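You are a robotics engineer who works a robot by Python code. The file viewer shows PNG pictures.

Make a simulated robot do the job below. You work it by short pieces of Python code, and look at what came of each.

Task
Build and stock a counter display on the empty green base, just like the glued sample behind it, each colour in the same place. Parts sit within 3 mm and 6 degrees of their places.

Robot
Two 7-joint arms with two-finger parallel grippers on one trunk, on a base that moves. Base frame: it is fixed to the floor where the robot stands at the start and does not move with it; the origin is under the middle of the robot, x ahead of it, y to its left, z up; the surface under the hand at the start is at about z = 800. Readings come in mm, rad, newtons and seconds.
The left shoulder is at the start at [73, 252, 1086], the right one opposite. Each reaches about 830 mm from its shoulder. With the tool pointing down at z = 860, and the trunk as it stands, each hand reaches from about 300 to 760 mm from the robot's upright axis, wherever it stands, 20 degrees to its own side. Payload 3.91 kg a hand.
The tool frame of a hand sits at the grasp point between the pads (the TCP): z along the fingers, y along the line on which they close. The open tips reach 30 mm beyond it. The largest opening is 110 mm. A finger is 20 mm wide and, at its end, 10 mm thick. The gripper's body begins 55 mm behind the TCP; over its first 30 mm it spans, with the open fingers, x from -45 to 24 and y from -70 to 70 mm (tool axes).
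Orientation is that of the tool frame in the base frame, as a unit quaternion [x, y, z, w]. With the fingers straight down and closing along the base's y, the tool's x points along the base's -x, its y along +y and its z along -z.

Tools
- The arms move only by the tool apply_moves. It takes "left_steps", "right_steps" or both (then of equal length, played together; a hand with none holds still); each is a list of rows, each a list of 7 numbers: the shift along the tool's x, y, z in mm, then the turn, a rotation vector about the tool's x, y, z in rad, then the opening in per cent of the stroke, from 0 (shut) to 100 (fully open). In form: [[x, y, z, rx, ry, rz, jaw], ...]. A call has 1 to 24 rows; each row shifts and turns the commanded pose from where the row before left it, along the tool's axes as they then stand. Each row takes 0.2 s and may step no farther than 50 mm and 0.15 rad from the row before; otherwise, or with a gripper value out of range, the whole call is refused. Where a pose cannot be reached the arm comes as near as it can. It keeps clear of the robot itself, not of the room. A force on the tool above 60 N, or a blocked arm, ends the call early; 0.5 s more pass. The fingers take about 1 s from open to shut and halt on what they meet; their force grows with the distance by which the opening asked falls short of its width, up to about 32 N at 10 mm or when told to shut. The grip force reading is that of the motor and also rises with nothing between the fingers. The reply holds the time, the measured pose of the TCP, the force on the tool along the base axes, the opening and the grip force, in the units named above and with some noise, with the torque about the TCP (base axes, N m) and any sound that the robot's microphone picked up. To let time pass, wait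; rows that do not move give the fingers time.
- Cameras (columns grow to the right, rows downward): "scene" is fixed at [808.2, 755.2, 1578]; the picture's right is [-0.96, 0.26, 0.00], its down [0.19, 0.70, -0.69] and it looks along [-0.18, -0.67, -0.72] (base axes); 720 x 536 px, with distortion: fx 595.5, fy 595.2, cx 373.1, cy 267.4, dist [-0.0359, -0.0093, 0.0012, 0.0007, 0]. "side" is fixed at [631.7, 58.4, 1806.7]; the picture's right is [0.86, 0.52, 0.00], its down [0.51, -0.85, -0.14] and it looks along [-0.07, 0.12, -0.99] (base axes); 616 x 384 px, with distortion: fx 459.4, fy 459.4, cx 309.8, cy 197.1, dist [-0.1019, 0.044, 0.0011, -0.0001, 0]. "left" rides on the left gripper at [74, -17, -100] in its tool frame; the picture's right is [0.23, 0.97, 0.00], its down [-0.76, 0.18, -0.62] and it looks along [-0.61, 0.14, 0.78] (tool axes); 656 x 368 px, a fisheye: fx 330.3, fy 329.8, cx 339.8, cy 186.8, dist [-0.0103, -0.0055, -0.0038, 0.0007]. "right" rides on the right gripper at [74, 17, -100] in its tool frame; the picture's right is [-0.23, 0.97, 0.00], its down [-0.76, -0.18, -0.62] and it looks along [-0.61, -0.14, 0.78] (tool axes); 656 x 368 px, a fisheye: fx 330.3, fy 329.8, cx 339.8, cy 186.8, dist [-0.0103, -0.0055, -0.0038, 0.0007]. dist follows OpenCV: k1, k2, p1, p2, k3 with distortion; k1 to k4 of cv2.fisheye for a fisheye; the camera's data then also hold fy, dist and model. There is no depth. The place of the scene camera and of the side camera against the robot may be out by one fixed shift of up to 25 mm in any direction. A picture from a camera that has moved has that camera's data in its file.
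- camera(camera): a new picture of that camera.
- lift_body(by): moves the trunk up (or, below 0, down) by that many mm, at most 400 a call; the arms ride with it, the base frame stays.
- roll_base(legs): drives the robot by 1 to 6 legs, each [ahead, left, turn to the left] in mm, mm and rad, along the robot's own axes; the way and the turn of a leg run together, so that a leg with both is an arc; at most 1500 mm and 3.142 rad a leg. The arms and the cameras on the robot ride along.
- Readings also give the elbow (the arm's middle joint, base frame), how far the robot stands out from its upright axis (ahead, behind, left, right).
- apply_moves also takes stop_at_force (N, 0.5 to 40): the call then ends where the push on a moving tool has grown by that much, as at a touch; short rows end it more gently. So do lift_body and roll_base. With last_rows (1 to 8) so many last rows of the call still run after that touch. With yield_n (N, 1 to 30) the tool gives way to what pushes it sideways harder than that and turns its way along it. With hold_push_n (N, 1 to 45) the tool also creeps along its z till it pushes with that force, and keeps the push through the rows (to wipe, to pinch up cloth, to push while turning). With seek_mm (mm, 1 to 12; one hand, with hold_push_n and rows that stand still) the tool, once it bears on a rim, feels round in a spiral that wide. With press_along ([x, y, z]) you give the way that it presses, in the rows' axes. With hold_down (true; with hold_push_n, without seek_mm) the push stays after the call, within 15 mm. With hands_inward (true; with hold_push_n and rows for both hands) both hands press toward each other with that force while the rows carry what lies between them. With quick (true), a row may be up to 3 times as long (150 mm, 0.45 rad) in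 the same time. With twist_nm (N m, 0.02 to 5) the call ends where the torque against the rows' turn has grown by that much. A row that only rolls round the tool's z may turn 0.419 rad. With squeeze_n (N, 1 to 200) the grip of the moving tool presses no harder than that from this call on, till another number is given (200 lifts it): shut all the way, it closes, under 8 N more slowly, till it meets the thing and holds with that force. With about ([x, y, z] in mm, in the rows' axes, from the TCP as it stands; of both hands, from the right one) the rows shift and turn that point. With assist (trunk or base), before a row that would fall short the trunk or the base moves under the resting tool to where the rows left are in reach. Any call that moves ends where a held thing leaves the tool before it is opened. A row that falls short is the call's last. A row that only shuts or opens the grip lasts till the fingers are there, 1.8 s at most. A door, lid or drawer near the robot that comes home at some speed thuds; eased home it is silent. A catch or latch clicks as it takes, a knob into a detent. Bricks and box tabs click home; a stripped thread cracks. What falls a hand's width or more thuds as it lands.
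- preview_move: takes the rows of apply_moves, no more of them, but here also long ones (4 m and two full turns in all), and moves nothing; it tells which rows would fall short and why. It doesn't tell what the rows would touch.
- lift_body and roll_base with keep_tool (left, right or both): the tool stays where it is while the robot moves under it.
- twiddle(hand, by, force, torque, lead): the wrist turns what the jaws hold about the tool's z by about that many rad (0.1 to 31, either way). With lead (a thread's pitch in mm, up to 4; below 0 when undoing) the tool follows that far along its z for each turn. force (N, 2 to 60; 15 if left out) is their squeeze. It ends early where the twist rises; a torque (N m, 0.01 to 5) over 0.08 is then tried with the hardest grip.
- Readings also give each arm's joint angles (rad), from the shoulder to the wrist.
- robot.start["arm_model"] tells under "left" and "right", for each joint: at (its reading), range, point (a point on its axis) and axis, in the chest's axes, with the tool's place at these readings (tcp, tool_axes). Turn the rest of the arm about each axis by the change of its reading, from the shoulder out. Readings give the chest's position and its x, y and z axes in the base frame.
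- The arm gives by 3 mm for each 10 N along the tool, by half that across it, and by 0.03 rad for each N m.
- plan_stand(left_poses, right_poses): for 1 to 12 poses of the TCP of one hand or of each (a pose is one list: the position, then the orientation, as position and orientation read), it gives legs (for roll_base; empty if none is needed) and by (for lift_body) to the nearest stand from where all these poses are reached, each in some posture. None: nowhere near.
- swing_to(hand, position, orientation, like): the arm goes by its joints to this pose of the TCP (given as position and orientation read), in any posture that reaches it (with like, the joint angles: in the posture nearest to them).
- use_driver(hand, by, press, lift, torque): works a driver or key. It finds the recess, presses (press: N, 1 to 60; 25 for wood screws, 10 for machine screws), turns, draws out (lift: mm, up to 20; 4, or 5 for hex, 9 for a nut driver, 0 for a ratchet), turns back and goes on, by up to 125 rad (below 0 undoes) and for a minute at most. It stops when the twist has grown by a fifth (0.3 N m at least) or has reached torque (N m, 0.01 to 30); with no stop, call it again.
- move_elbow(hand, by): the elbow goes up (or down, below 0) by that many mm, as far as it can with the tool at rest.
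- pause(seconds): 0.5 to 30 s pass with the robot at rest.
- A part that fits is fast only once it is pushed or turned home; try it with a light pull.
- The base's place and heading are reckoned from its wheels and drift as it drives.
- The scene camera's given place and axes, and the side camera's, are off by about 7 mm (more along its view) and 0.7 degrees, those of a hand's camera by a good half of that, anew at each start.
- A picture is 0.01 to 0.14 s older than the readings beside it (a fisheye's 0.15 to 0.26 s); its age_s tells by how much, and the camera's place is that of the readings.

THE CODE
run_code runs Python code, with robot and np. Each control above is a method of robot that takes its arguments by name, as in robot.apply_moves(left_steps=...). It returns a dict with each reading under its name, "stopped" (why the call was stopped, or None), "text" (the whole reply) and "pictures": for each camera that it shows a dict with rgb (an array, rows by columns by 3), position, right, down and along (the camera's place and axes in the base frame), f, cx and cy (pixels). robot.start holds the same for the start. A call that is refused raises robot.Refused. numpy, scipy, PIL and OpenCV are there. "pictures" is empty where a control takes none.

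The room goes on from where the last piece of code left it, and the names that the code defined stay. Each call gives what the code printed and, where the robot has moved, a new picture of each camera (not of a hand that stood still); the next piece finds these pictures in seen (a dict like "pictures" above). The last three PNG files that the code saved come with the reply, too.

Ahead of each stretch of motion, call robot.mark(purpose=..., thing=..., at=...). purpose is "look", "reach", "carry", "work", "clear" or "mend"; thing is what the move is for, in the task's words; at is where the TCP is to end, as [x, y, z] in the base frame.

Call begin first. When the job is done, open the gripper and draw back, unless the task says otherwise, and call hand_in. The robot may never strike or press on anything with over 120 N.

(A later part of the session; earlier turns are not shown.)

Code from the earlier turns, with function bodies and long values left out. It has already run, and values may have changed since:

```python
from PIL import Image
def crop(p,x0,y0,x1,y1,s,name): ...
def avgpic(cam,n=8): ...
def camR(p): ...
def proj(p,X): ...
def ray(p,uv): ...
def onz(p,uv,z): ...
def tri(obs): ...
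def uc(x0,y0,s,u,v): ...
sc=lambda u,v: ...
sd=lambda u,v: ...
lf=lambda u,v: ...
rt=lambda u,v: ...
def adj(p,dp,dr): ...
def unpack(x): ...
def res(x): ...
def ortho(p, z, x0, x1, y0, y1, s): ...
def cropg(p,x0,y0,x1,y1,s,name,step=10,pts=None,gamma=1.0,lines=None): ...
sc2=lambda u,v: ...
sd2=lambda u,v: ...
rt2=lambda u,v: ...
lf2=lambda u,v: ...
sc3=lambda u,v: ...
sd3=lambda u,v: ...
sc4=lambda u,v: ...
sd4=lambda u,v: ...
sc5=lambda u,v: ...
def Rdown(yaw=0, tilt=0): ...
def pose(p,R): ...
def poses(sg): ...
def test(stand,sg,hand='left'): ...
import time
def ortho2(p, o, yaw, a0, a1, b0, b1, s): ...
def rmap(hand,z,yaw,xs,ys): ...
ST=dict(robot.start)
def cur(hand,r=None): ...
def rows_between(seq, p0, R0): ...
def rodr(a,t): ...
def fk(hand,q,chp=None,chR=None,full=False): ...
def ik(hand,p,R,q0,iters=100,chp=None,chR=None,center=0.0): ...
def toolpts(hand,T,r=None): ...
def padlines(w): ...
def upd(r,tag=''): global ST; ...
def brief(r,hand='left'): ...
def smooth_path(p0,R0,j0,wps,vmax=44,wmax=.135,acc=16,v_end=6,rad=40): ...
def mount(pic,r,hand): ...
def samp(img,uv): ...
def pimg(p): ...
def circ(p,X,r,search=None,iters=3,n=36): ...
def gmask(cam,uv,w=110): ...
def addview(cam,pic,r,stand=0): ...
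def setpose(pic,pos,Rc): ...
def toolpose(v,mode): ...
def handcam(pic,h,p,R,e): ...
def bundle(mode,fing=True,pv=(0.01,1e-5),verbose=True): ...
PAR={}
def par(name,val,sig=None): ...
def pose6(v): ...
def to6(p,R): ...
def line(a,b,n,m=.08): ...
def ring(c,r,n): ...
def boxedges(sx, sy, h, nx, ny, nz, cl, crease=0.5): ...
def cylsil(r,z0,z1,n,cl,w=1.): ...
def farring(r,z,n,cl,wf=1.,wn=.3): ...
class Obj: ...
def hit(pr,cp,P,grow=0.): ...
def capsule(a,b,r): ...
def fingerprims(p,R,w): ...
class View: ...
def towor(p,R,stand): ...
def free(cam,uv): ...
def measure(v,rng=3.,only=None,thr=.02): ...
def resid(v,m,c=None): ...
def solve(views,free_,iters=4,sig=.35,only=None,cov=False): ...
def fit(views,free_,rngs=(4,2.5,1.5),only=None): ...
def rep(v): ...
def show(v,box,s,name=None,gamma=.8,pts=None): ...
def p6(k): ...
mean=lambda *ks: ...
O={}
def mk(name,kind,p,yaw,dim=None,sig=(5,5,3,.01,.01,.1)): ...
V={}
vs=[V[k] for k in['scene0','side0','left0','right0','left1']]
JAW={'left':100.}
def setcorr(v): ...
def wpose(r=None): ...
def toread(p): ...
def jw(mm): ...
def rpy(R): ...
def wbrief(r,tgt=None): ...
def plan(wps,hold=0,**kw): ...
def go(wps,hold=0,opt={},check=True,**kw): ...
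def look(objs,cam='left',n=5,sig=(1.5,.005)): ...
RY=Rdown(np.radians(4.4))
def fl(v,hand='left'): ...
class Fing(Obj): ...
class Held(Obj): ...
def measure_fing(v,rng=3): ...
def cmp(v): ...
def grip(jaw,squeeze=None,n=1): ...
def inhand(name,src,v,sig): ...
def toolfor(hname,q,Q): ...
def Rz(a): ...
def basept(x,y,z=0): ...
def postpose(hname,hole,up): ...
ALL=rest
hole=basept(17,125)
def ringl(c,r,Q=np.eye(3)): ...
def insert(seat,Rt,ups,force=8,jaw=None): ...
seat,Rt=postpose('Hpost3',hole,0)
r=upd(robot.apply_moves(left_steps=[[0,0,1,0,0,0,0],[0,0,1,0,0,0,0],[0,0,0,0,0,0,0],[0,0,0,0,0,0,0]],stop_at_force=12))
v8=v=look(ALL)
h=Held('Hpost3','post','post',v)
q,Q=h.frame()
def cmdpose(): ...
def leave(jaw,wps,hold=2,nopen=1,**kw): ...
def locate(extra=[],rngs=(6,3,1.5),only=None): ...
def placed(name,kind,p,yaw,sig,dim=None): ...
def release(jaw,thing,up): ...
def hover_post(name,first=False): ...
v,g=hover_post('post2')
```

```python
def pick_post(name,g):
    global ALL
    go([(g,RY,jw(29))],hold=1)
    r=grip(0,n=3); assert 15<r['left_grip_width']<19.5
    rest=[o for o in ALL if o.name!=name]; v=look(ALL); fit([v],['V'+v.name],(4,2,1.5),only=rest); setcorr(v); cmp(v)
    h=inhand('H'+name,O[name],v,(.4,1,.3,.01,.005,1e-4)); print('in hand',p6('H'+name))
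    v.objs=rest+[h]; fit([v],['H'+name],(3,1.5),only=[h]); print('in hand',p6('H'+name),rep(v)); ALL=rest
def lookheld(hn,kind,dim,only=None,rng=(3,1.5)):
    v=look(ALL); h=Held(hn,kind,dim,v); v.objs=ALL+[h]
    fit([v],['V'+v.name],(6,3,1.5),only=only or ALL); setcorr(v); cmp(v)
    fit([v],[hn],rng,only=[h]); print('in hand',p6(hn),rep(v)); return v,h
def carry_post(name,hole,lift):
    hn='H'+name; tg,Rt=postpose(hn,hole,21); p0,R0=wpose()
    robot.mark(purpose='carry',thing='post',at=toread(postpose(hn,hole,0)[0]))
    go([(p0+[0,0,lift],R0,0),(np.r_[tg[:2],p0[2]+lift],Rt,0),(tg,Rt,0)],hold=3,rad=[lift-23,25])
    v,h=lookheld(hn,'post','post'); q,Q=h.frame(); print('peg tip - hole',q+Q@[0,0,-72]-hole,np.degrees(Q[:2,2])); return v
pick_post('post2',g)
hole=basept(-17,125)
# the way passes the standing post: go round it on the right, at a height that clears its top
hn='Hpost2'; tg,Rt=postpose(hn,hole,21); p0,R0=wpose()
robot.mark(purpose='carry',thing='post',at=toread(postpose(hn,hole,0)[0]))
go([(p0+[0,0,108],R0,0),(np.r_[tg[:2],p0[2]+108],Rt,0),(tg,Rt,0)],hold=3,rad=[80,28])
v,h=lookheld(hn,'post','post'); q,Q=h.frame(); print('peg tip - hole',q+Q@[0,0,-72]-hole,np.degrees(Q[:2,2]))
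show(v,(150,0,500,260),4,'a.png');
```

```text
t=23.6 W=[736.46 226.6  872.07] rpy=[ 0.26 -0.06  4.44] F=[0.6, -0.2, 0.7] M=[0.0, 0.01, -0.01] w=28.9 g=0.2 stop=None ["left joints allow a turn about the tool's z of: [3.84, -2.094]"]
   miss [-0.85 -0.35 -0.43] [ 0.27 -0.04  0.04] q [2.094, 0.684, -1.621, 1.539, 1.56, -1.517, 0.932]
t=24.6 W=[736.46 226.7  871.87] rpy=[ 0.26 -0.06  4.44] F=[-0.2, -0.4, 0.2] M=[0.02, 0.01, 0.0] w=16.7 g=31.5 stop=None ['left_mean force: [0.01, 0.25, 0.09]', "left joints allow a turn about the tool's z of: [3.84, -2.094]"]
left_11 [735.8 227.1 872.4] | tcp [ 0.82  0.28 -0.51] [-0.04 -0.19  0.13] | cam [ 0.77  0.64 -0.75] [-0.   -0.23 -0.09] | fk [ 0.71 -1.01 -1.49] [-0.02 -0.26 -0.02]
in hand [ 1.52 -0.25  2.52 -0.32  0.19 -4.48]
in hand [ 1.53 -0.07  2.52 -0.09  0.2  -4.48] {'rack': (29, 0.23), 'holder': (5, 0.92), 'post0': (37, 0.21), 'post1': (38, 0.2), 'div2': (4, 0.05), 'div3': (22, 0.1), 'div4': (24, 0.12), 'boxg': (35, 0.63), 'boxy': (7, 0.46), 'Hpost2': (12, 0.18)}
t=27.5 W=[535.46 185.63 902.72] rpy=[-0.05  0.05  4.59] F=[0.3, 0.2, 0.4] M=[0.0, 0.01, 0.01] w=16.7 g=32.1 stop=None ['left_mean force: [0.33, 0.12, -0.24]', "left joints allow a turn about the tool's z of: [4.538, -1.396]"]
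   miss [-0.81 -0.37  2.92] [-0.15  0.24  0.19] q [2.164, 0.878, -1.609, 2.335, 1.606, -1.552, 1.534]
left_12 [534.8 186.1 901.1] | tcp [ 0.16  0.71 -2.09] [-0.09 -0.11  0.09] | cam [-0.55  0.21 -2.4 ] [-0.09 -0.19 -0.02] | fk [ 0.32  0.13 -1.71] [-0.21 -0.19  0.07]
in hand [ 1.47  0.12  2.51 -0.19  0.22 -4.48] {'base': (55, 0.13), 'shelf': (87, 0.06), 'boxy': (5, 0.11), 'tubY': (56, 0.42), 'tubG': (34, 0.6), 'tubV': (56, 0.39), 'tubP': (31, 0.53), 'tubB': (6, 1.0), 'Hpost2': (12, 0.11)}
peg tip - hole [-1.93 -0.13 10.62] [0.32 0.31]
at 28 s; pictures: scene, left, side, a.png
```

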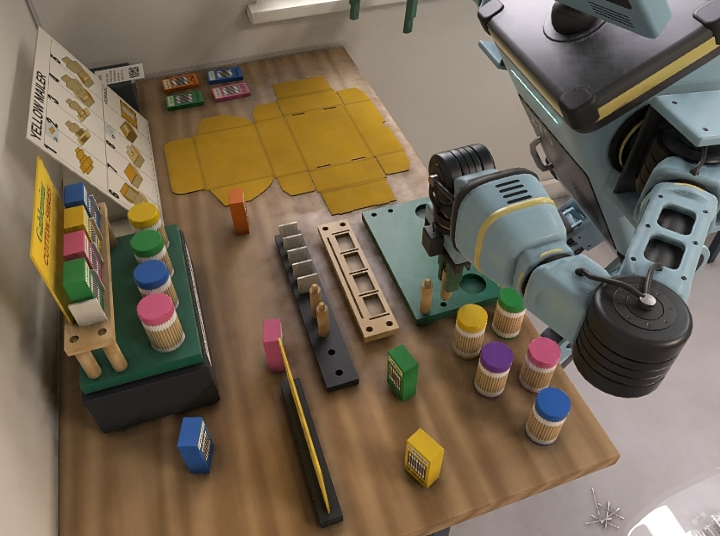

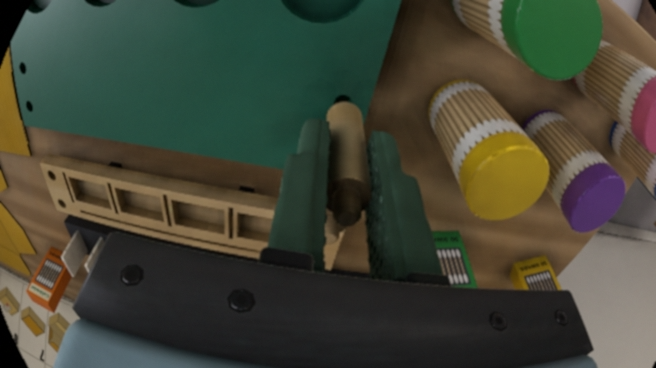

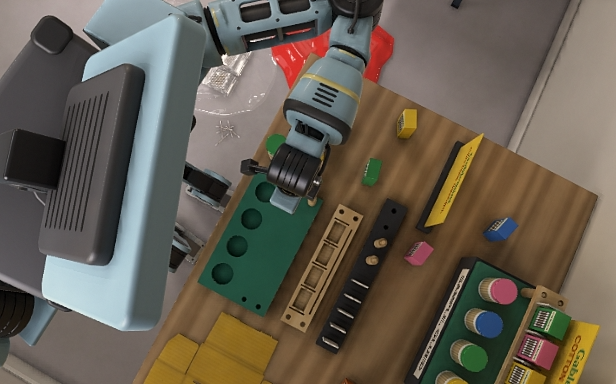

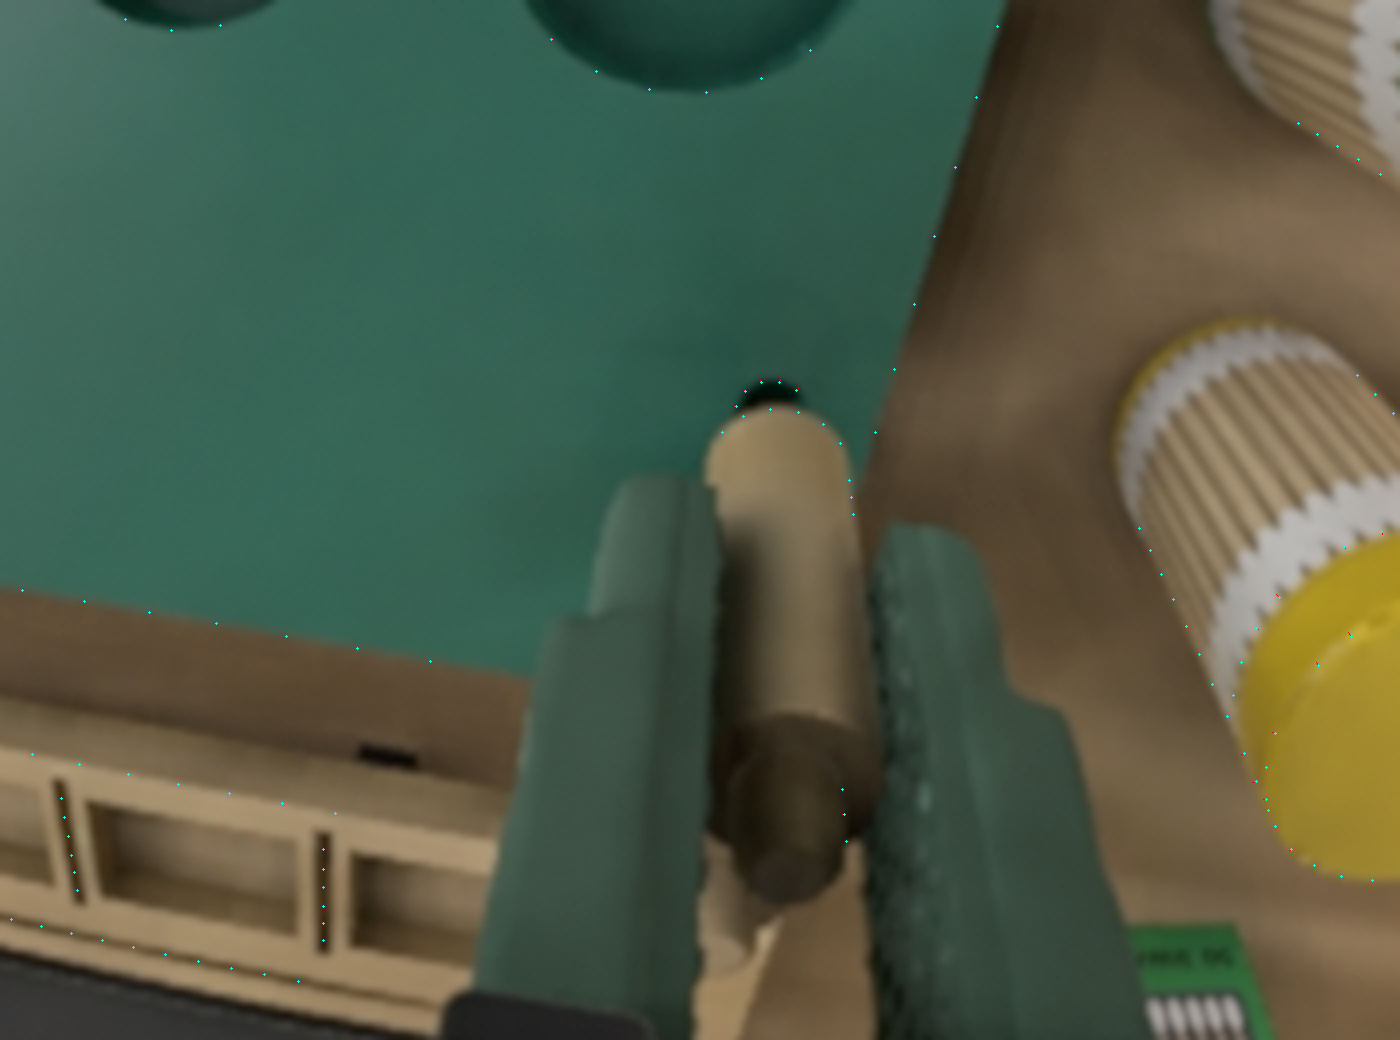

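```python
def seat_post(name,hole,new,bias=(0.3,0,0)):
    hn='H'+name; seat,Rt=postpose(hn,hole,0)
    r=insert(seat+bias,Rt,[18,14,10,6,2,-1,-3,-3.5,-3.5],force=12)
    v,h=lookheld(hn,'post','post'); q,Q=h.frame(); d=q+Q@[0,0,-60.3]-hole; print('shoulder - hole',d,np.degrees(Q[:2,2]))
    ok=abs(d[2])<1.5
    if ok: placed(new,'post',hole+[0,0,60.3],0,(.4,.4,.3,.003,.003,1e-4))
    return ok
ok=seat_post('post2',hole,'pLF')
if ok:
    v,g=hover_post('post1')
```

```text
t=30.0 W=[536.4  185.77 878.34] rpy=[0.6  0.1  4.56] F=[-2.0, 1.4, 2.4] M=[0.05, 0.13, 0.02] w=16.7 g=31.5 stop=stopped in row 9 (left hand): the force on the tool changed by as much as was asked; the commanded pose now lies on the row's line, as far along as the tool got ["left joints allow a turn about the tool's z of: [4.538, -1.396]", "stopped in row 9 (left hand): the force on the tool changed by as much as was asked; the commanded pose now lies on the row's line, as far along as the tool got"]
   miss [-0.24 -0.06 -0.47] [0.38 0.35 0.16] q [2.133, 0.864, -1.658, 2.323, 1.541, -1.522, 1.536]
left_13 [537.2 185.1 879.1] | tcp [ 0.94  0.02 -1.36] [-0.15 -0.11 -0.01] | cam [ 0.37 -0.33 -1.1 ] [-0.09 -0.1  -0.02] | fk [ 0.49  0.13 -1.51] [-0.14 -0.13  0.04]
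in hand [ 1.5   0.12  2.52 -0.2   0.2  -4.48] {'base': (41, 0.15), 'shelf': (49, 0.09), 'tubY': (51, 0.45), 'tubG': (32, 0.66), 'tubV': (52, 0.26), 'tubP': (8, 0.64), 'tubB': (4, 1.05), 'Hpost2': (12, 0.1)}
shoulder - hole [ 0.53 -0.43  0.27] [ 0.33 -0.31]
t=30.7 W=[537.58 184.88 878.98] rpy=[0.53 0.1  4.46] F=[0.0, 1.0, -0.5] M=[0.01, 0.0, 0.01] w=29.0 g=0.0 stop=None ['left_mean force: [-0.53, 0.14, 0.32]', "left joints allow a turn about the tool's z of: [4.538, -1.396]"]
t=33.2 W=[741.68 188.06 924.38] rpy=[-0.17 -0.22  4.34] F=[-0.1, -0.4, 0.5] M=[-0.02, -0.01, 0.0] w=29.0 g=0.0 stop=None ['left_mean force: [-0.1, 0.26, 0.01]', "left joints allow a turn about the tool's z of: [3.84, -1.92]"]
   miss [ 1.34  1.   -0.12] [-0.15 -0.23 -0.06] q [2.173, 0.586, -1.593, 1.491, 1.625, -1.59, 0.979]
left_14 [742.3 187.  925. ] | tcp [ 1.61 -1.02 -0.74] [-0.02 -0.1   0.04] | cam [-0.55 -0.33 -2.02] [ 0.09 -0.04 -0.17] | fk [ 0.5   1.51 -2.02] [-0.04 -0.05  0.13]
{'rack': (43, 0.33), 'holder': (7, 0.31), 'post0': (41, 0.12), 'post1': (42, 0.17), 'div0': (14, 0.38), 'div1': (23, 0.12), 'div2': (24, 0.07), 'div3': (24, 0.1), 'div4': (23, 0.14), 'sign': (6, 0.03), 'boxg': (51, 0.25), 'boxy': (11, 0.19), 'boxp': (21, 0.48)}
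off [ 2.   -0.05 52.49] [-0.03 -0.21  4.38]
at 33 s; pictures: scene, left, side
```

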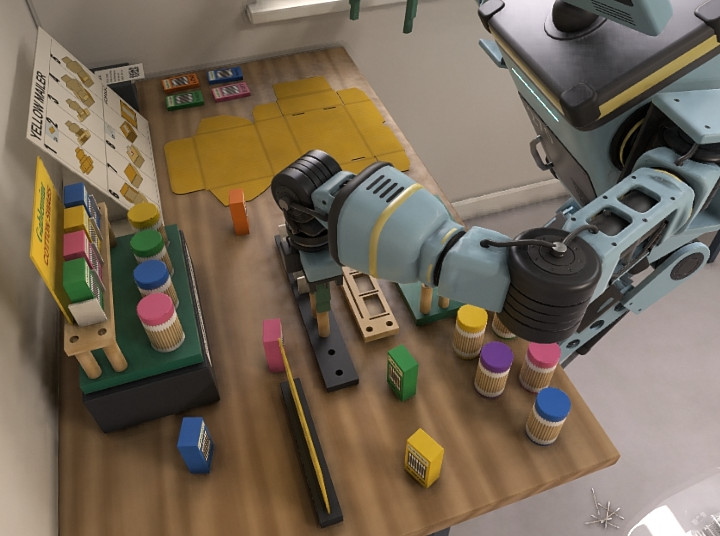

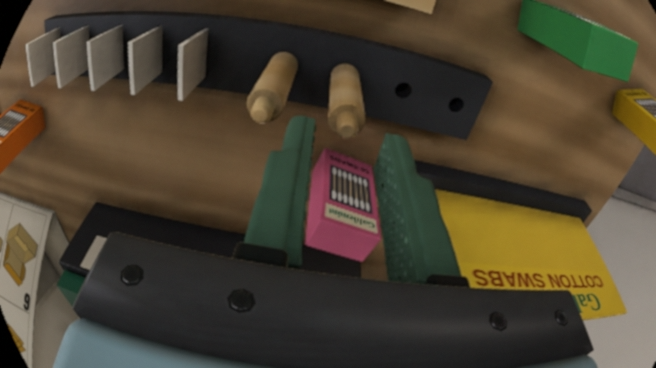

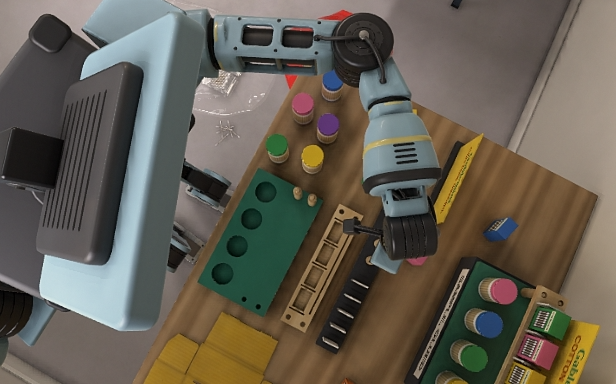

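```python
def carry_post(name,hole,lift,via=[],rad=None):
    hn='H'+name; tg,Rt=postpose(hn,hole,21); p0,R0=wpose()
    robot.mark(purpose='carry',thing='post',at=toread(postpose(hn,hole,0)[0]))
    z=p0[2]+lift
    go([(p0+[0,0,lift],R0,0)]+[(np.r_[q,z],Rt,0) for q in via]+[(np.r_[tg[:2],z],Rt,0),(tg,Rt,0)],hold=3,rad=rad or [lift-23]+[60]*len(via)+[25])
    v,h=lookheld(hn,'post','post'); q,Q=h.frame(); print('peg tip - hole',q+Q@[0,0,-72]-hole,np.degrees(Q[:2,2])); return v
pick_post('post1',g)
hole=basept(17,-125)
v=carry_post('post1',hole,60,[(680,150)])
show(v,(150,0,500,260),4,'a.png');
```

```text
t=34.2 W=[739.24 187.91 873.79] rpy=[ 0.08 -0.21  4.38] F=[0.2, -0.2, -0.1] M=[0.01, 0.01, 0.0] w=29.0 g=0.0 stop=None ["left joints allow a turn about the tool's z of: [3.84, -1.92]"]
   miss [-1.1   0.85  1.29] [ 0.1  -0.21 -0.02] q [2.084, 0.597, -1.614, 1.51, 1.555, -1.515, 0.99]
t=35.2 W=[738.85 185.81 872.99] rpy=[0.09 0.02 4.38] F=[-0.5, -0.3, 0.6] M=[0.01, -0.01, -0.03] w=17.0 g=31.9 stop=None ['left_mean force: [0.25, -0.31, 0.28]', "left joints allow a turn about the tool's z of: [3.84, -1.92]"]
left_15 [738.5 187.3 873.6] | tcp [ 1.28  0.49 -0.15] [-0.05 -0.17  0.05] | cam [ 0.55 -0.62 -0.56] [-0.   -0.14 -0.07] | fk [-0.28  0.61 -1.25] [-0.03 -0.16 -0.09]
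in hand [ 1.8  -0.39  1.49 -0.07  0.06 -4.4 ]
in hand [ 1.68 -0.2   1.46 -0.09  0.11 -4.4 ] {'shelf': (12, 0.51), 'rack': (35, 0.24), 'holder': (4, 1.05), 'post0': (39, 0.11), 'div1': (7, 0.13), 'div2': (22, 0.12), 'div3': (24, 0.11), 'div4': (24, 0.17), 'boxg': (24, 0.5), 'Hpost1': (11, 0.19)}
t=38.1 W=[588.08 -62.16 900.29] rpy=[ 0.06 -0.05  4.4 ] F=[-0.9, 0.4, -0.2] M=[0.0, -0.01, -0.01] w=16.9 g=31.5 stop=None ['left_mean force: [-0.15, -0.17, -0.23]', "left joints allow a turn about the tool's z of: [4.538, -1.222]"]
   miss [-1.1  -1.64 -0.57] [-0.04  0.06  0.  ] q [2.143, 0.075, -1.607, 1.682, 1.607, -1.536, 1.682]
left_16 [588.2 -61.9 899.8] | tcp [ 1.43  0.71 -0.61] [-0.08 -0.15  0.19] | cam [ 0.05  0.3  -1.99] [-0.02 -0.15  0.04] | fk [ 0.11  1.04 -1.29] [-0.13 -0.05  0.16]
in hand [ 1.7  -0.12  1.47 -0.12  0.1  -4.4 ] {'base': (74, 0.15), 'shelf': (80, 0.06), 'rack': (9, 0.11), 'boxg': (15, 0.32), 'pLB': (27, 0.6), 'pLF': (13, 0.93), 'Hpost1': (11, 0.38)}
peg tip - hole [-1.01 -1.43  8.27] [0.06 0.09]
at 38 s; pictures: scene, left, side, a.png
```

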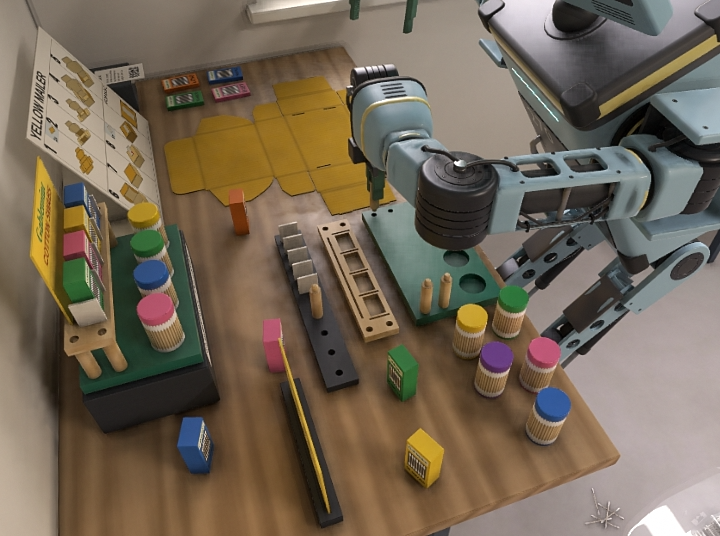

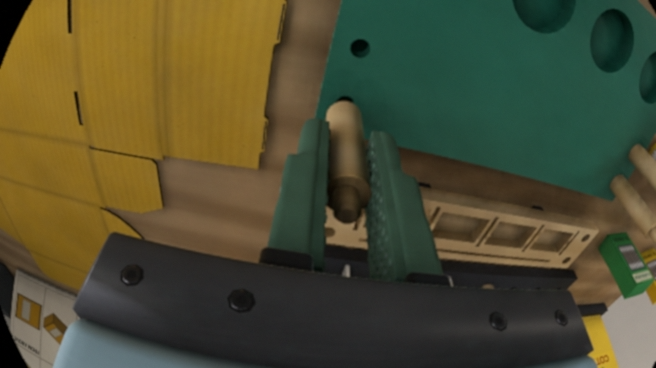

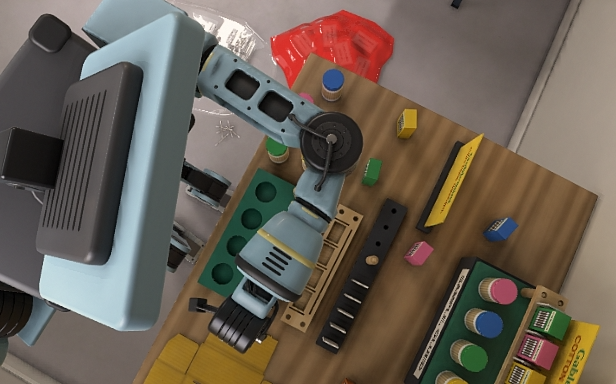

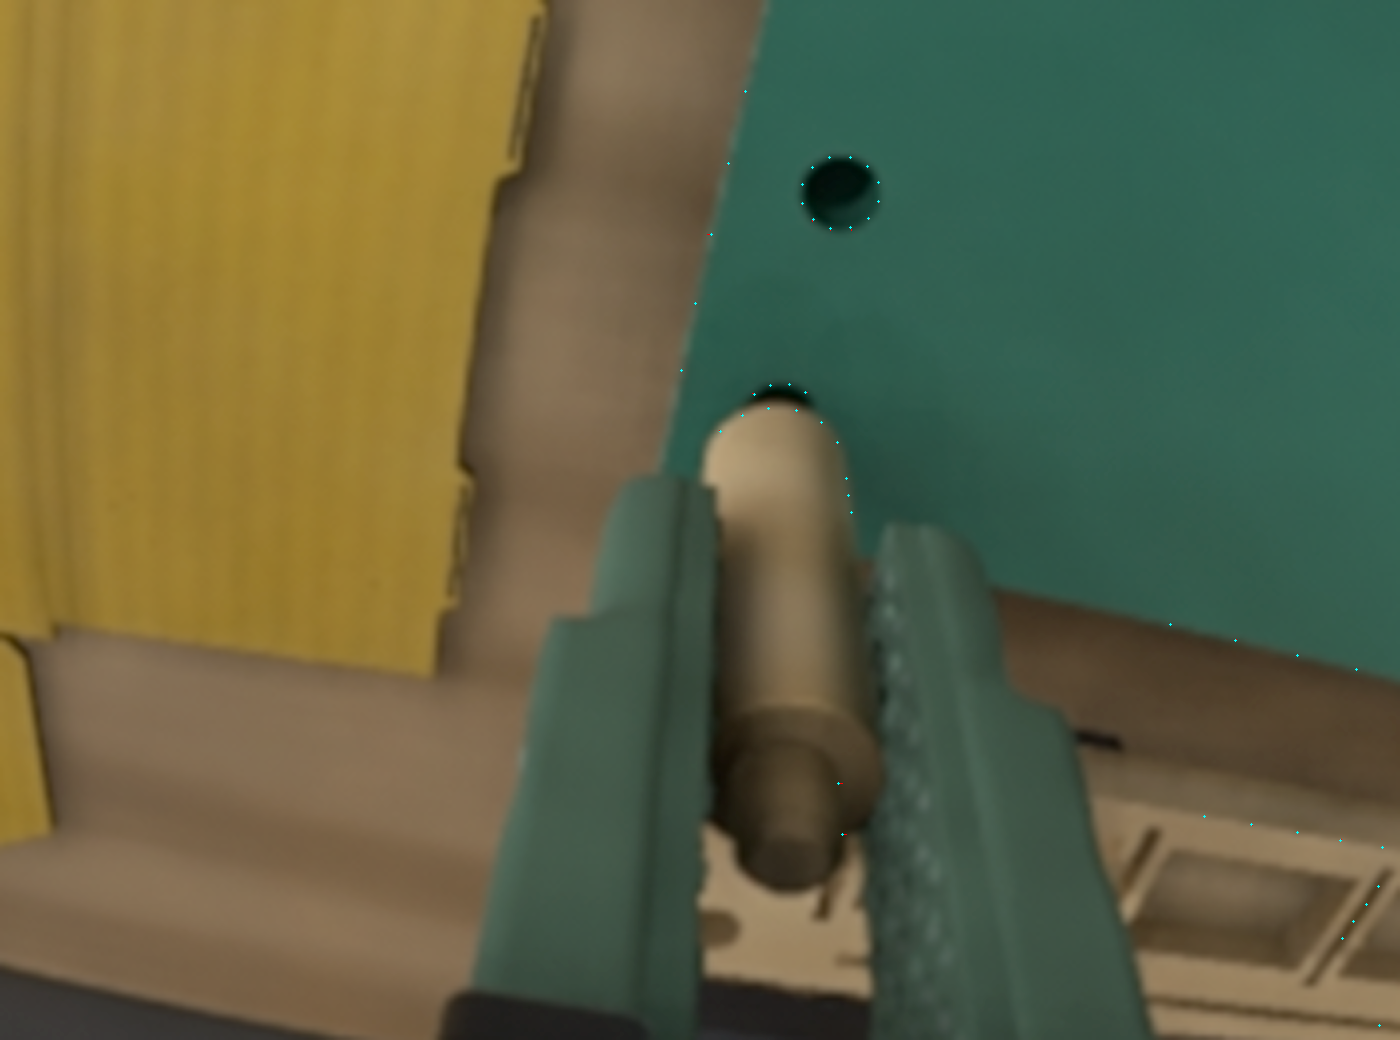

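```python
ok=seat_post('post1',hole,'pRB',bias=(0,0,0))
def hover_post(name,via=[]):
    release(jw(29),'post',55)
    p0,R0=wpose(); g=np.r_[PAR[name][:2],872.5]
    robot.mark(purpose='reach',thing='post',at=toread(g))
    r=go([(p0+[0,0,75],RY,jw(29)),(g+[0,0,80],RY,jw(29)),(g+[0,0,52],RY,jw(29))],hold=3,rad=[25,22])
    v=locate(); print(rep(v)); print('off',v.tool()[0]-g,rpy(v.tool()[1])); return v,g
if ok: v,g=hover_post('post0')
```

```text
t=40.1 W=[590.02 -59.44 880.62] rpy=[-0.31  0.09  4.65] F=[-0.8, -1.6, 7.4] M=[-0.09, 0.03, -0.02] w=16.9 g=32.3 stop=None ["left joints allow a turn about the tool's z of: [4.538, -1.396]"]
   miss [0.86 1.18 0.77] [-0.44  0.16  0.25] q [2.131, 0.084, -1.642, 1.686, 1.59, -1.496, 1.679]
left_17 [589.8 -59.8 880.4] | tcp [ 1.17  0.37 -0.82] [-0.01 -0.24  0.06] | cam [-0.24  1.56 -1.26] [-0.05 -0.24  0.08] | fk [ 1.58 -0.47 -0.17] [-0.08 -0.15  0.01]
in hand [ 1.72 -0.09  1.47 -0.12  0.09 -4.4 ] {'base': (57, 0.12), 'shelf': (71, 0.07), 'boxg': (9, 0.27), 'pLB': (14, 0.55), 'pLF': (6, 0.48), 'Hpost1': (11, 0.31)}
shoulder - hole [0.56 0.49 0.56] [0.06 0.37]
t=41.1 W=[589.77 -59.68 880.32] rpy=[-0.25 -0.    4.53] F=[0.1, -0.2, -0.2] M=[0.03, -0.03, 0.01] w=28.7 g=0.1 stop=None ['left_mean force: [0.23, -0.22, 0.09]', "left joints allow a turn about the tool's z of: [4.538, -1.396]"]
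t=43.8 W=[745.29 145.81 923.72] rpy=[ 0.66 -0.38  3.95] F=[-1.1, -0.2, 0.5] M=[0.02, -0.01, 0.0] w=28.7 g=0.1 stop=None ['left_mean force: [-0.19, 0.42, 0.0]', "left joints allow a turn about the tool's z of: [4.014, -1.92]"]
   miss [ 1.93 -1.36 -0.78] [ 0.68 -0.33 -0.45] q [2.162, 0.48, -1.587, 1.438, 1.616, -1.597, 1.026]
left_18 [744.6 145.4 923.5] | tcp [ 0.5  -0.04 -1.08] [-0.13 -0.1   0.  ] | cam [ 0.33  0.67 -0.4 ] [ 0.08 -0.1  -0.07] | fk [ 0.31 -0.78 -1.15] [-0.01 -0.2  -0.02]
{'shelf': (17, 0.36), 'rack': (45, 0.29), 'holder': (8, 0.79), 'post0': (40, 0.15), 'div0': (22, 0.19), 'div1': (24, 0.19), 'div2': (24, 0.1), 'div3': (23, 0.12), 'div4': (23, 0.12), 'sign': (7, 0.05), 'boxg': (37, 0.38), 'boxy': (5, 0.17), 'boxp': (9, 0.25)}
off [ 1.25 -1.77 50.95] [ 0.55 -0.23  3.89]
at 44 s; pictures: scene, left, side
```

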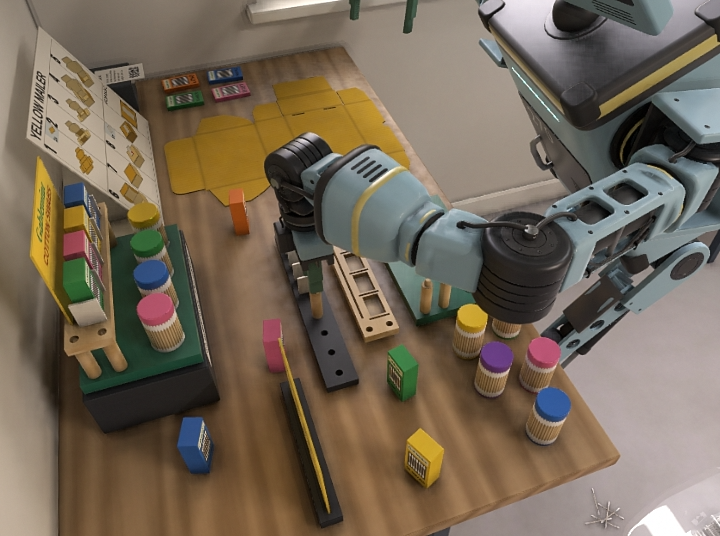

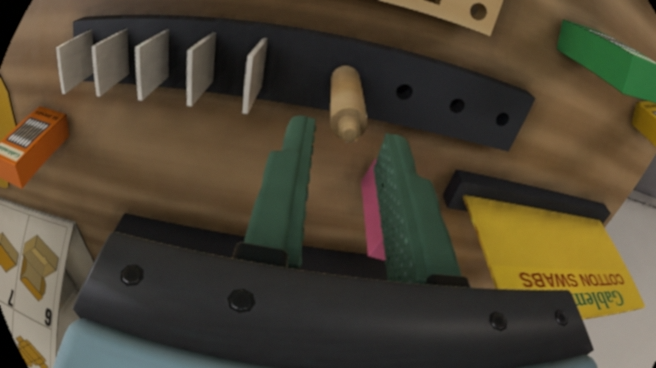

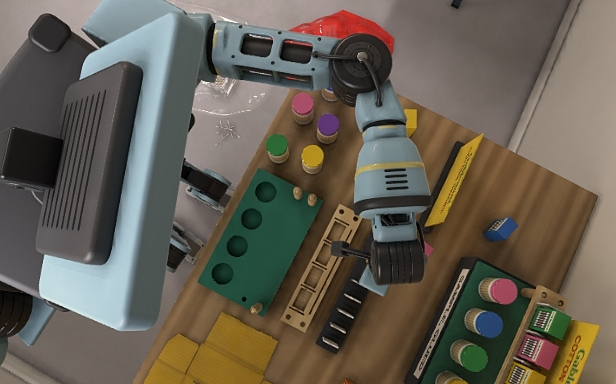

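```python
pick_post('post0',g)
hole=basept(-17,-125)
v=carry_post('post0',hole,60,[(553,15)])
show(v,(150,0,500,260),4,'a.png');
```

```text
t=44.8 W=[743.21 146.7  871.25] rpy=[-0.13  0.02  4.47] F=[-0.6, -0.3, 0.2] M=[0.02, 0.01, 0.0] w=28.7 g=0.0 stop=None ["left joints allow a turn about the tool's z of: [4.014, -1.92]"]
   miss [-0.15 -0.47 -1.25] [-0.14  0.01  0.07] q [2.073, 0.492, -1.606, 1.45, 1.552, -1.52, 1.037]
t=45.8 W=[743.11 146.6  871.25] rpy=[-0.13  0.02  4.47] F=[-0.2, 0.8, -0.1] M=[0.0, 0.0, -0.01] w=16.7 g=31.8 stop=None ['left_mean force: [0.13, -0.15, 0.14]', "left joints allow a turn about the tool's z of: [4.014, -1.92]"]
left_19 [742.5 147.1 872. ] | tcp [-0.08  0.5  -0.34] [-0.03 -0.24 -0.1 ] | cam [ 0.48  0.82 -1.67] [ 0.02 -0.15 -0.11] | fk [ 0.04 -1.03 -0.94] [-0.06 -0.22 -0.11]
in hand [ 0.83 -0.03  2.98  0.04  0.11 -4.36]
in hand [ 0.81 -0.08  2.97  0.01  0.13 -4.36] {'shelf': (25, 0.24), 'rack': (38, 0.28), 'holder': (7, 0.64), 'div0': (7, 0.16), 'div1': (23, 0.13), 'div2': (24, 0.14), 'div3': (24, 0.13), 'div4': (23, 0.11), 'boxg': (10, 0.2), 'Hpost0': (10, 0.06)}
t=48.7 W=[556.52 -62.4  900.9 ] rpy=[-0.05 -0.12  4.36] F=[0.2, 0.5, 0.1] M=[-0.04, 0.04, -0.01] w=16.7 g=31.8 stop=None ['left_mean force: [0.1, 0.09, -0.34]', "left joints allow a turn about the tool's z of: [4.712, -1.222]"]
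   miss [0.35 0.79 1.54] [-0.03  0.   -0.04] q [2.161, 0.075, -1.609, 1.782, 1.618, -1.527, 1.782]
left_20 [557.8 -63.  900.5] | tcp [ 1.17 -0.13 -0.69] [-0.03 -0.14  0.05] | cam [ 0.54 -0.09 -1.46] [ 0.03 -0.11 -0.02] | fk [ 0.94 -0.24 -0.59] [-0.1  -0.06  0.09]
in hand [ 0.8   0.03  2.97 -0.02  0.12 -4.36] {'base': (99, 0.1), 'shelf': (55, 0.07), 'boxg': (7, 0.46), 'pLB': (33, 0.73), 'pLF': (26, 0.72), 'Hpost0': (10, 0.17)}
peg tip - hole [ 1.47  0.19 10.49] [0.09 0.07]
at 49 s; pictures: scene, left, side, a.png
```

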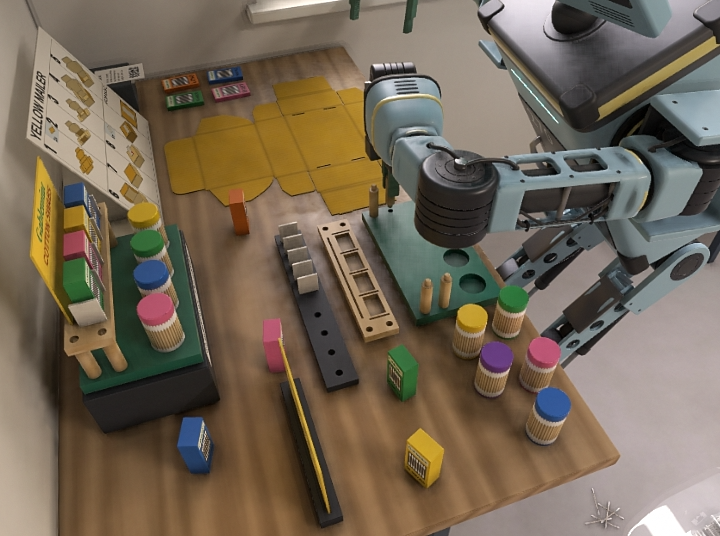

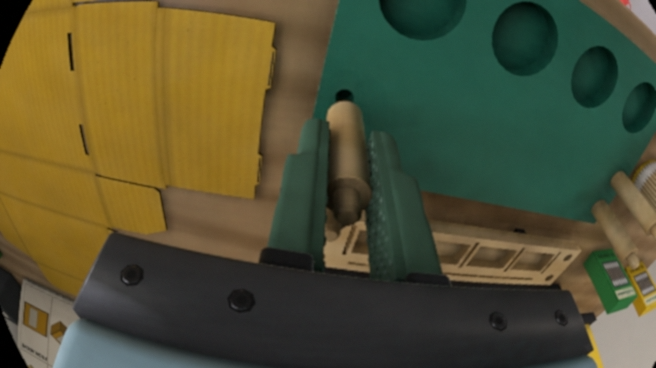

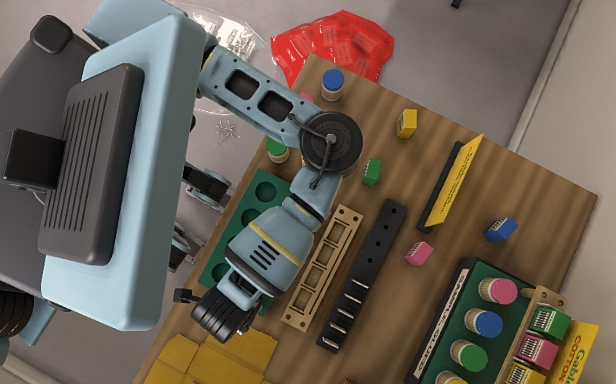

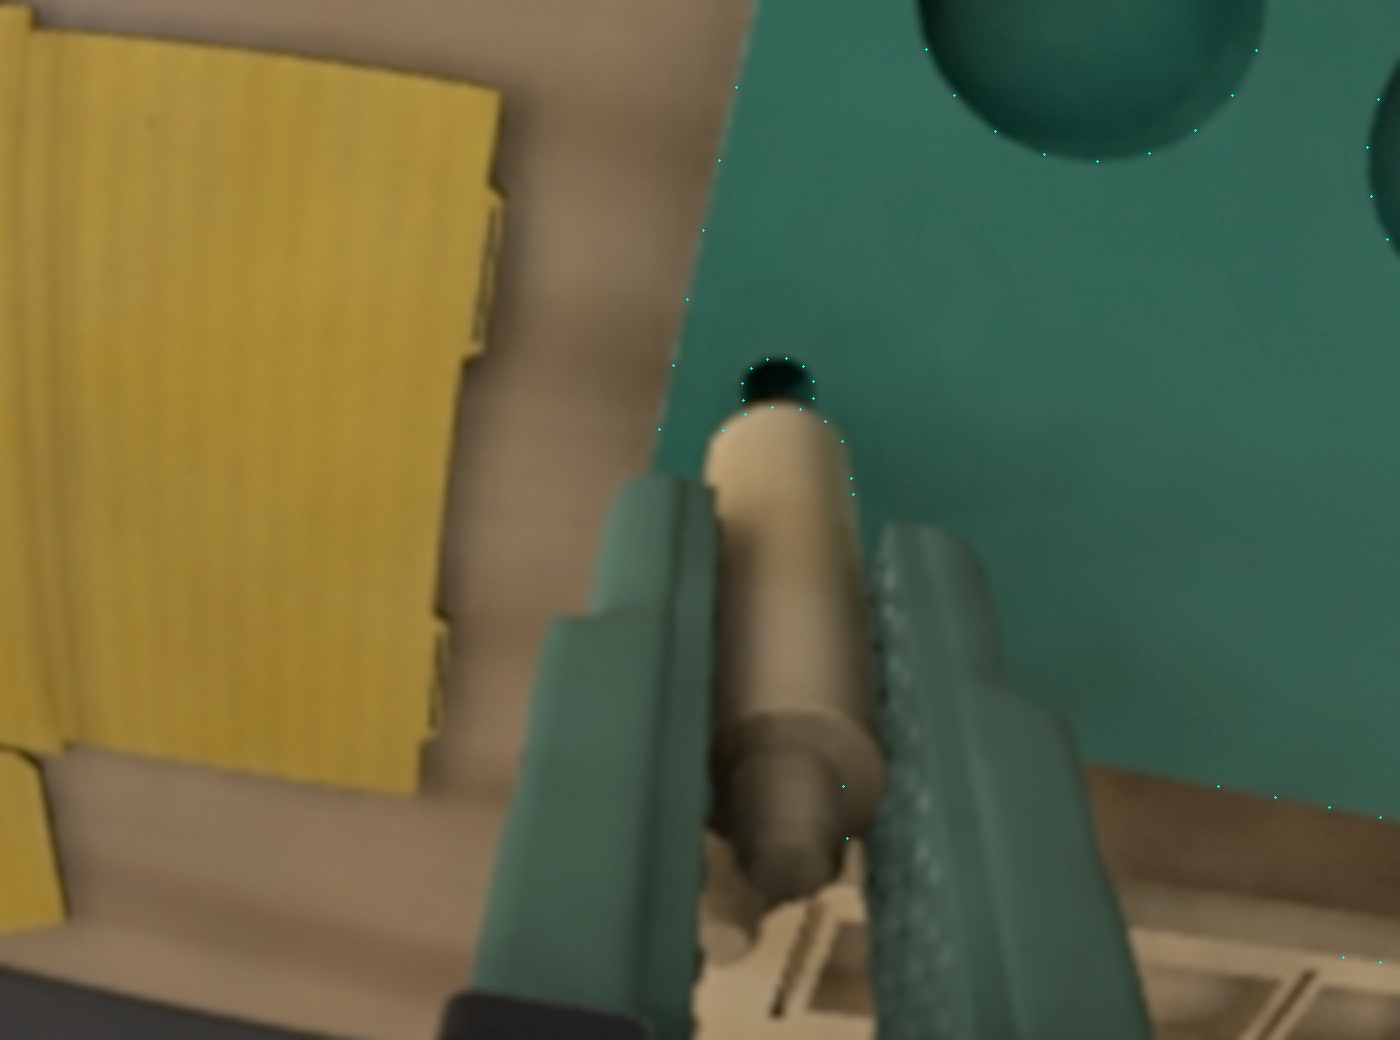

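```python
ok=seat_post('post0',hole,'pRF',bias=(0,0,0))
RX=Rdown(np.radians(4.4-90))
if ok:
    release(jw(29),'post',55)
    p0,R0=wpose(); g=np.r_[PAR['shelf'][:2],836.5]
    robot.mark(purpose='reach',thing='shelf',at=toread(g))
    r=go([(p0+[0,0,72],RY,jw(29)),(g+[0,0,112],Rdown(np.radians(4.4-80)),jw(72)),(g+[0,0,42],RX,jw(72))],hold=3,rad=[22,55])
    v=locate(); print(rep(v)); print('off',v.tool()[0]-g,rpy(v.tool()[1]))
    show(v,(0,0,656,300),2.2,'a.png')
```

```text
t=50.7 W=[555.77 -62.34 878.95] rpy=[-0.15 -0.02  4.51] F=[0.0, 1.1, 7.8] M=[-0.04, 0.08, 0.0] w=16.7 g=32.0 stop=None ["left joints allow a turn about the tool's z of: [4.712, -1.222]"]
   miss [-0.42  0.96  0.59] [-0.18  0.09  0.11] q [2.124, 0.073, -1.639, 1.784, 1.576, -1.501, 1.787]
left_21 [556.5 -63.1 879. ] | tcp [ 1.87 -0.86 -0.64] [ 0.04 -0.15 -0.01] | cam [-0.75 -0.11 -0.89] [-0.11 -0.01 -0.09] | fk [ 1.35 -0.02 -0.37] [-0.06 -0.12  0.04]
in hand [ 0.84 -0.09  2.98 -0.01  0.11 -4.36] {'base': (85, 0.09), 'shelf': (32, 0.11), 'pLB': (31, 0.75), 'pLF': (17, 0.91), 'Hpost0': (10, 0.09)}
shoulder - hole [0.27 0.02 0.65] [0.07 0.09]
t=51.9 W=[556.57 -62.97 879.  ] rpy=[-0.08 -0.03  4.45] F=[0.6, 0.3, 0.0] M=[0.02, -0.02, -0.03] w=28.8 g=0.0 stop=None ['left_mean force: [-0.41, -0.32, 0.1]', "left joints allow a turn about the tool's z of: [4.712, -1.222]"]
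t=55.8 W=[663.5   82.23 875.7 ] rpy=[  0.14  -0.13 -85.61] F=[0.6, -0.2, -0.5] M=[0.01, 0.01, -0.02] w=71.7 g=0.1 stop=None ['left_mean force: [-0.04, 0.13, -0.14]', "left joints allow a turn about the tool's z of: [2.793, -3.142]"]
   miss [ 0.23  1.15 -2.8 ] [-0.12 -0.15 -0.01] q [2.054, 0.454, -1.562, 1.737, 1.522, -1.562, -0.211]
left_22 [663.8  82.1 874.1] | tcp [ 2.15 -1.03 -2.19] [-0.05  0.1  -0.01] | cam [ 0.87 -0.27 -1.51] [-0.05  0.15 -0.07] | fk [ 1.37 -1.96 -0.63] [-0.08  0.03 -0.01]
{'base': (56, 0.13), 'shelf': (79, 0.24), 'rack': (19, 0.21), 'div1': (4, 0.22), 'div4': (21, 0.28), 'boxp': (6, 0.46)}
off [ 0.51  0.99 37.64] [ -0.11  -0.2  -85.6 ]
at 56 s; pictures: scene, left, side, a.png
```

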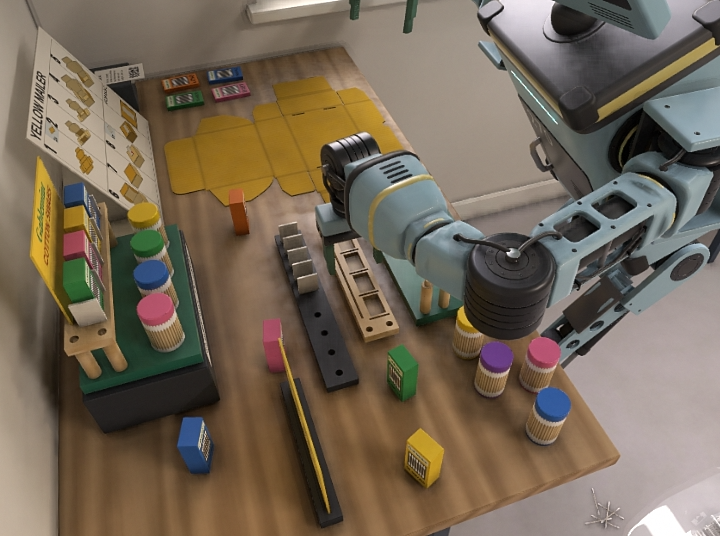

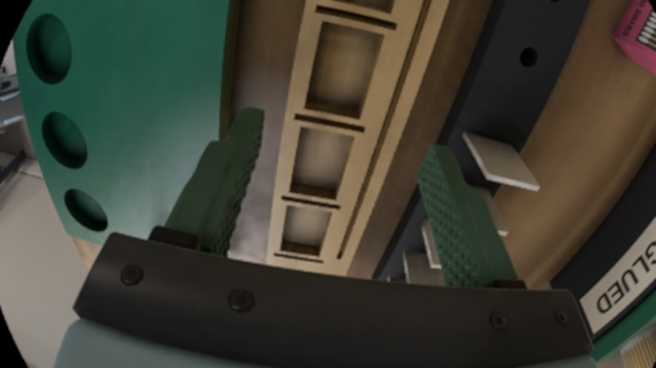

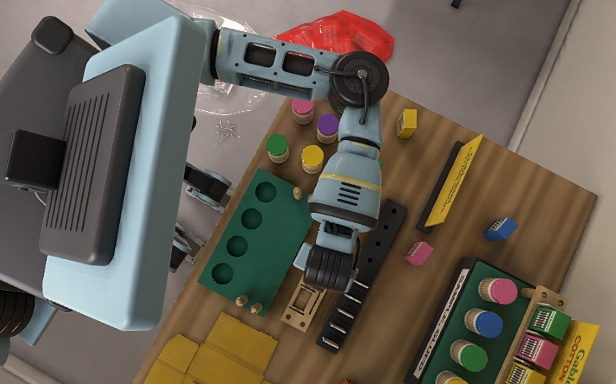

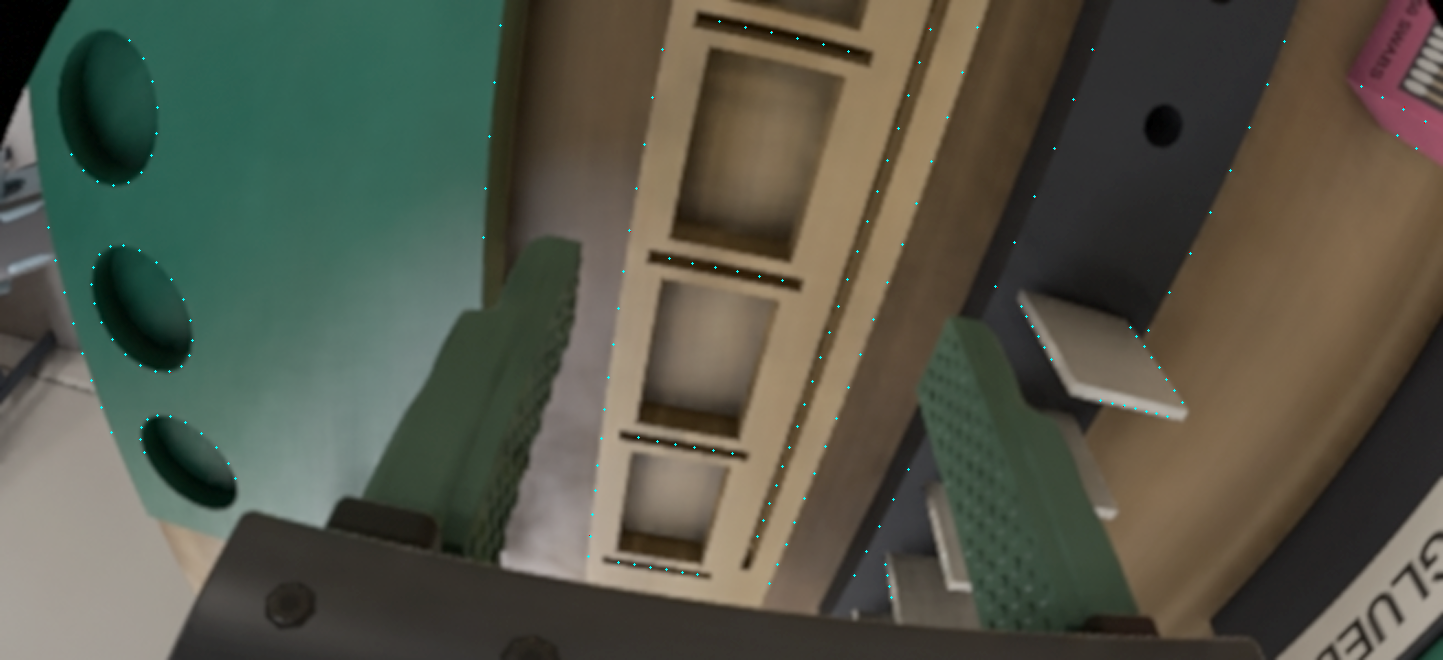

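```python
vsh=v
s22=look(ALL,'scene'); d22=look(ALL,'side')
posts=[O[k] for k in['pLB','pLF','pRB','pRF']]
vs+= [V[k] for k in ['left_6','left_14','left_16','left_18','left_20']]+[vsh,s22,d22]
def gfit(rngs=(1.5,)):
    ks=[]
    for v in vs:
        ks+=[k for k in v.keys if k not in('S0','Cright')]
        for o in v.objs: ks+=[k for k in o.keys[:2] if not k.startswith('H')]
    ks=list(dict.fromkeys(ks+['Dfing'])); return fit(vs,ks,rngs)
t=time.time(); cv_=gfit((2,1.5)); print(time.time()-t)
print(p6('Cleft'),PAR['Dshelf'],PAR['Dbase'],PAR['Dpost'],PAR['Ddiv'])
for k in['base','shelf']+['div%d'%i for i in range(5)]: print(k,p6(k))
pb,Rb=O['base'].frame()
for o in posts: print(o.name,Rb.T@(PAR[o.name][:3]-pb),p6(o.name)[3:5])
print(rep(vsh),rep(s22),rep(d22)); cmp(vsh)
im=ortho2(vsh.cam(),PAR['shelf'][:3],PAR['shelf'][5],-40,40,-110,65,8); Image.fromarray(im).save('a.png')
```

```text
37.831223011016846
[-1.16 -2.39  7.3  -0.2  -0.38  0.31] [ 58.05 275.97   5.39  -6.8   53.09  19.82] [160.07 280.3  -43.06   5.24 -82.96  66.    23.31] [ 8.92 60.21  4.83 11.  ] [34.31  2.73 39.  ]
base [564.35  62.6  820.94   0.     0.     4.39]
shelf [663.32  81.02 824.97  -0.    -0.     4.39]
div0 [757.77 -43.84 848.39  -0.09   0.02   4.07]
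div1 [755.08  -9.46 852.15  -0.26  -0.     4.17]
div2 [752.62  24.36 852.1    0.03   0.03   4.32]
div3 [750.07  58.33 852.24   0.1    0.05   4.31]
div4 [747.49  92.3  852.32   0.06   0.03   4.24]
pLB [ 16.58 125.39  60.48] [0.03 0.05]
pLF [-16.75 125.16  60.44] [ 0.01 -0.03]
pRB [  17.02 -124.89   60.39] [-0.01 -0.  ]
pRF [ -16.91 -124.92   60.39] [-0.01 -0.01]
{'base': (56, 0.14), 'shelf': (79, 0.19), 'rack': (19, 0.18), 'div1': (4, 0.12), 'div4': (21, 0.12), 'boxp': (6, 0.41)} {'base': (7, 0.03), 'shelf': (99, 0.05), 'rack': (47, 0.24), 'holder': (46, 0.1), 'div0': (20, 0.11), 'div1': (18, 0.1), 'div2': (21, 0.13), 'div3': (22, 0.12), 'div4': (22, 0.09), 'sign': (40, 0.06), 'boxg': (56, 0.18), 'boxy': (55, 0.1), 'boxp': (42, 0.39), 'boxb': (53, 0.2), 'tubV': (20, 0.08), 'tubP': (33, 0.29), 'tubB': (60, 0.23), 'pLB': (10, 0.32)} {'base': (117, 0.08), 'shelf': (43, 0.07), 'rack': (25, 0.16), 'holder': (25, 1.4), 'div0': (22, 0.24), 'div1': (16, 0.11), 'div2': (13, 0.09), 'sign': (40, 0.07), 'boxy': (46, 0.19), 'boxp': (51, 0.18), 'boxb': (55, 0.16), 'tubG': (61, 0.18), 'pRB': (29, 0.14), 'pRF': (43, 0.13)}
left_22 [663.8  82.  874.1] | tcp [ 1.2  -0.85 -1.54] [ 0.    0.08 -0.04] | cam [-0.08 -0.09 -0.86] [-0.    0.13 -0.1 ] | fk [ 0.42 -1.78  0.02] [-0.03  0.01 -0.04]
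at 56 s; pictures: a.png
```

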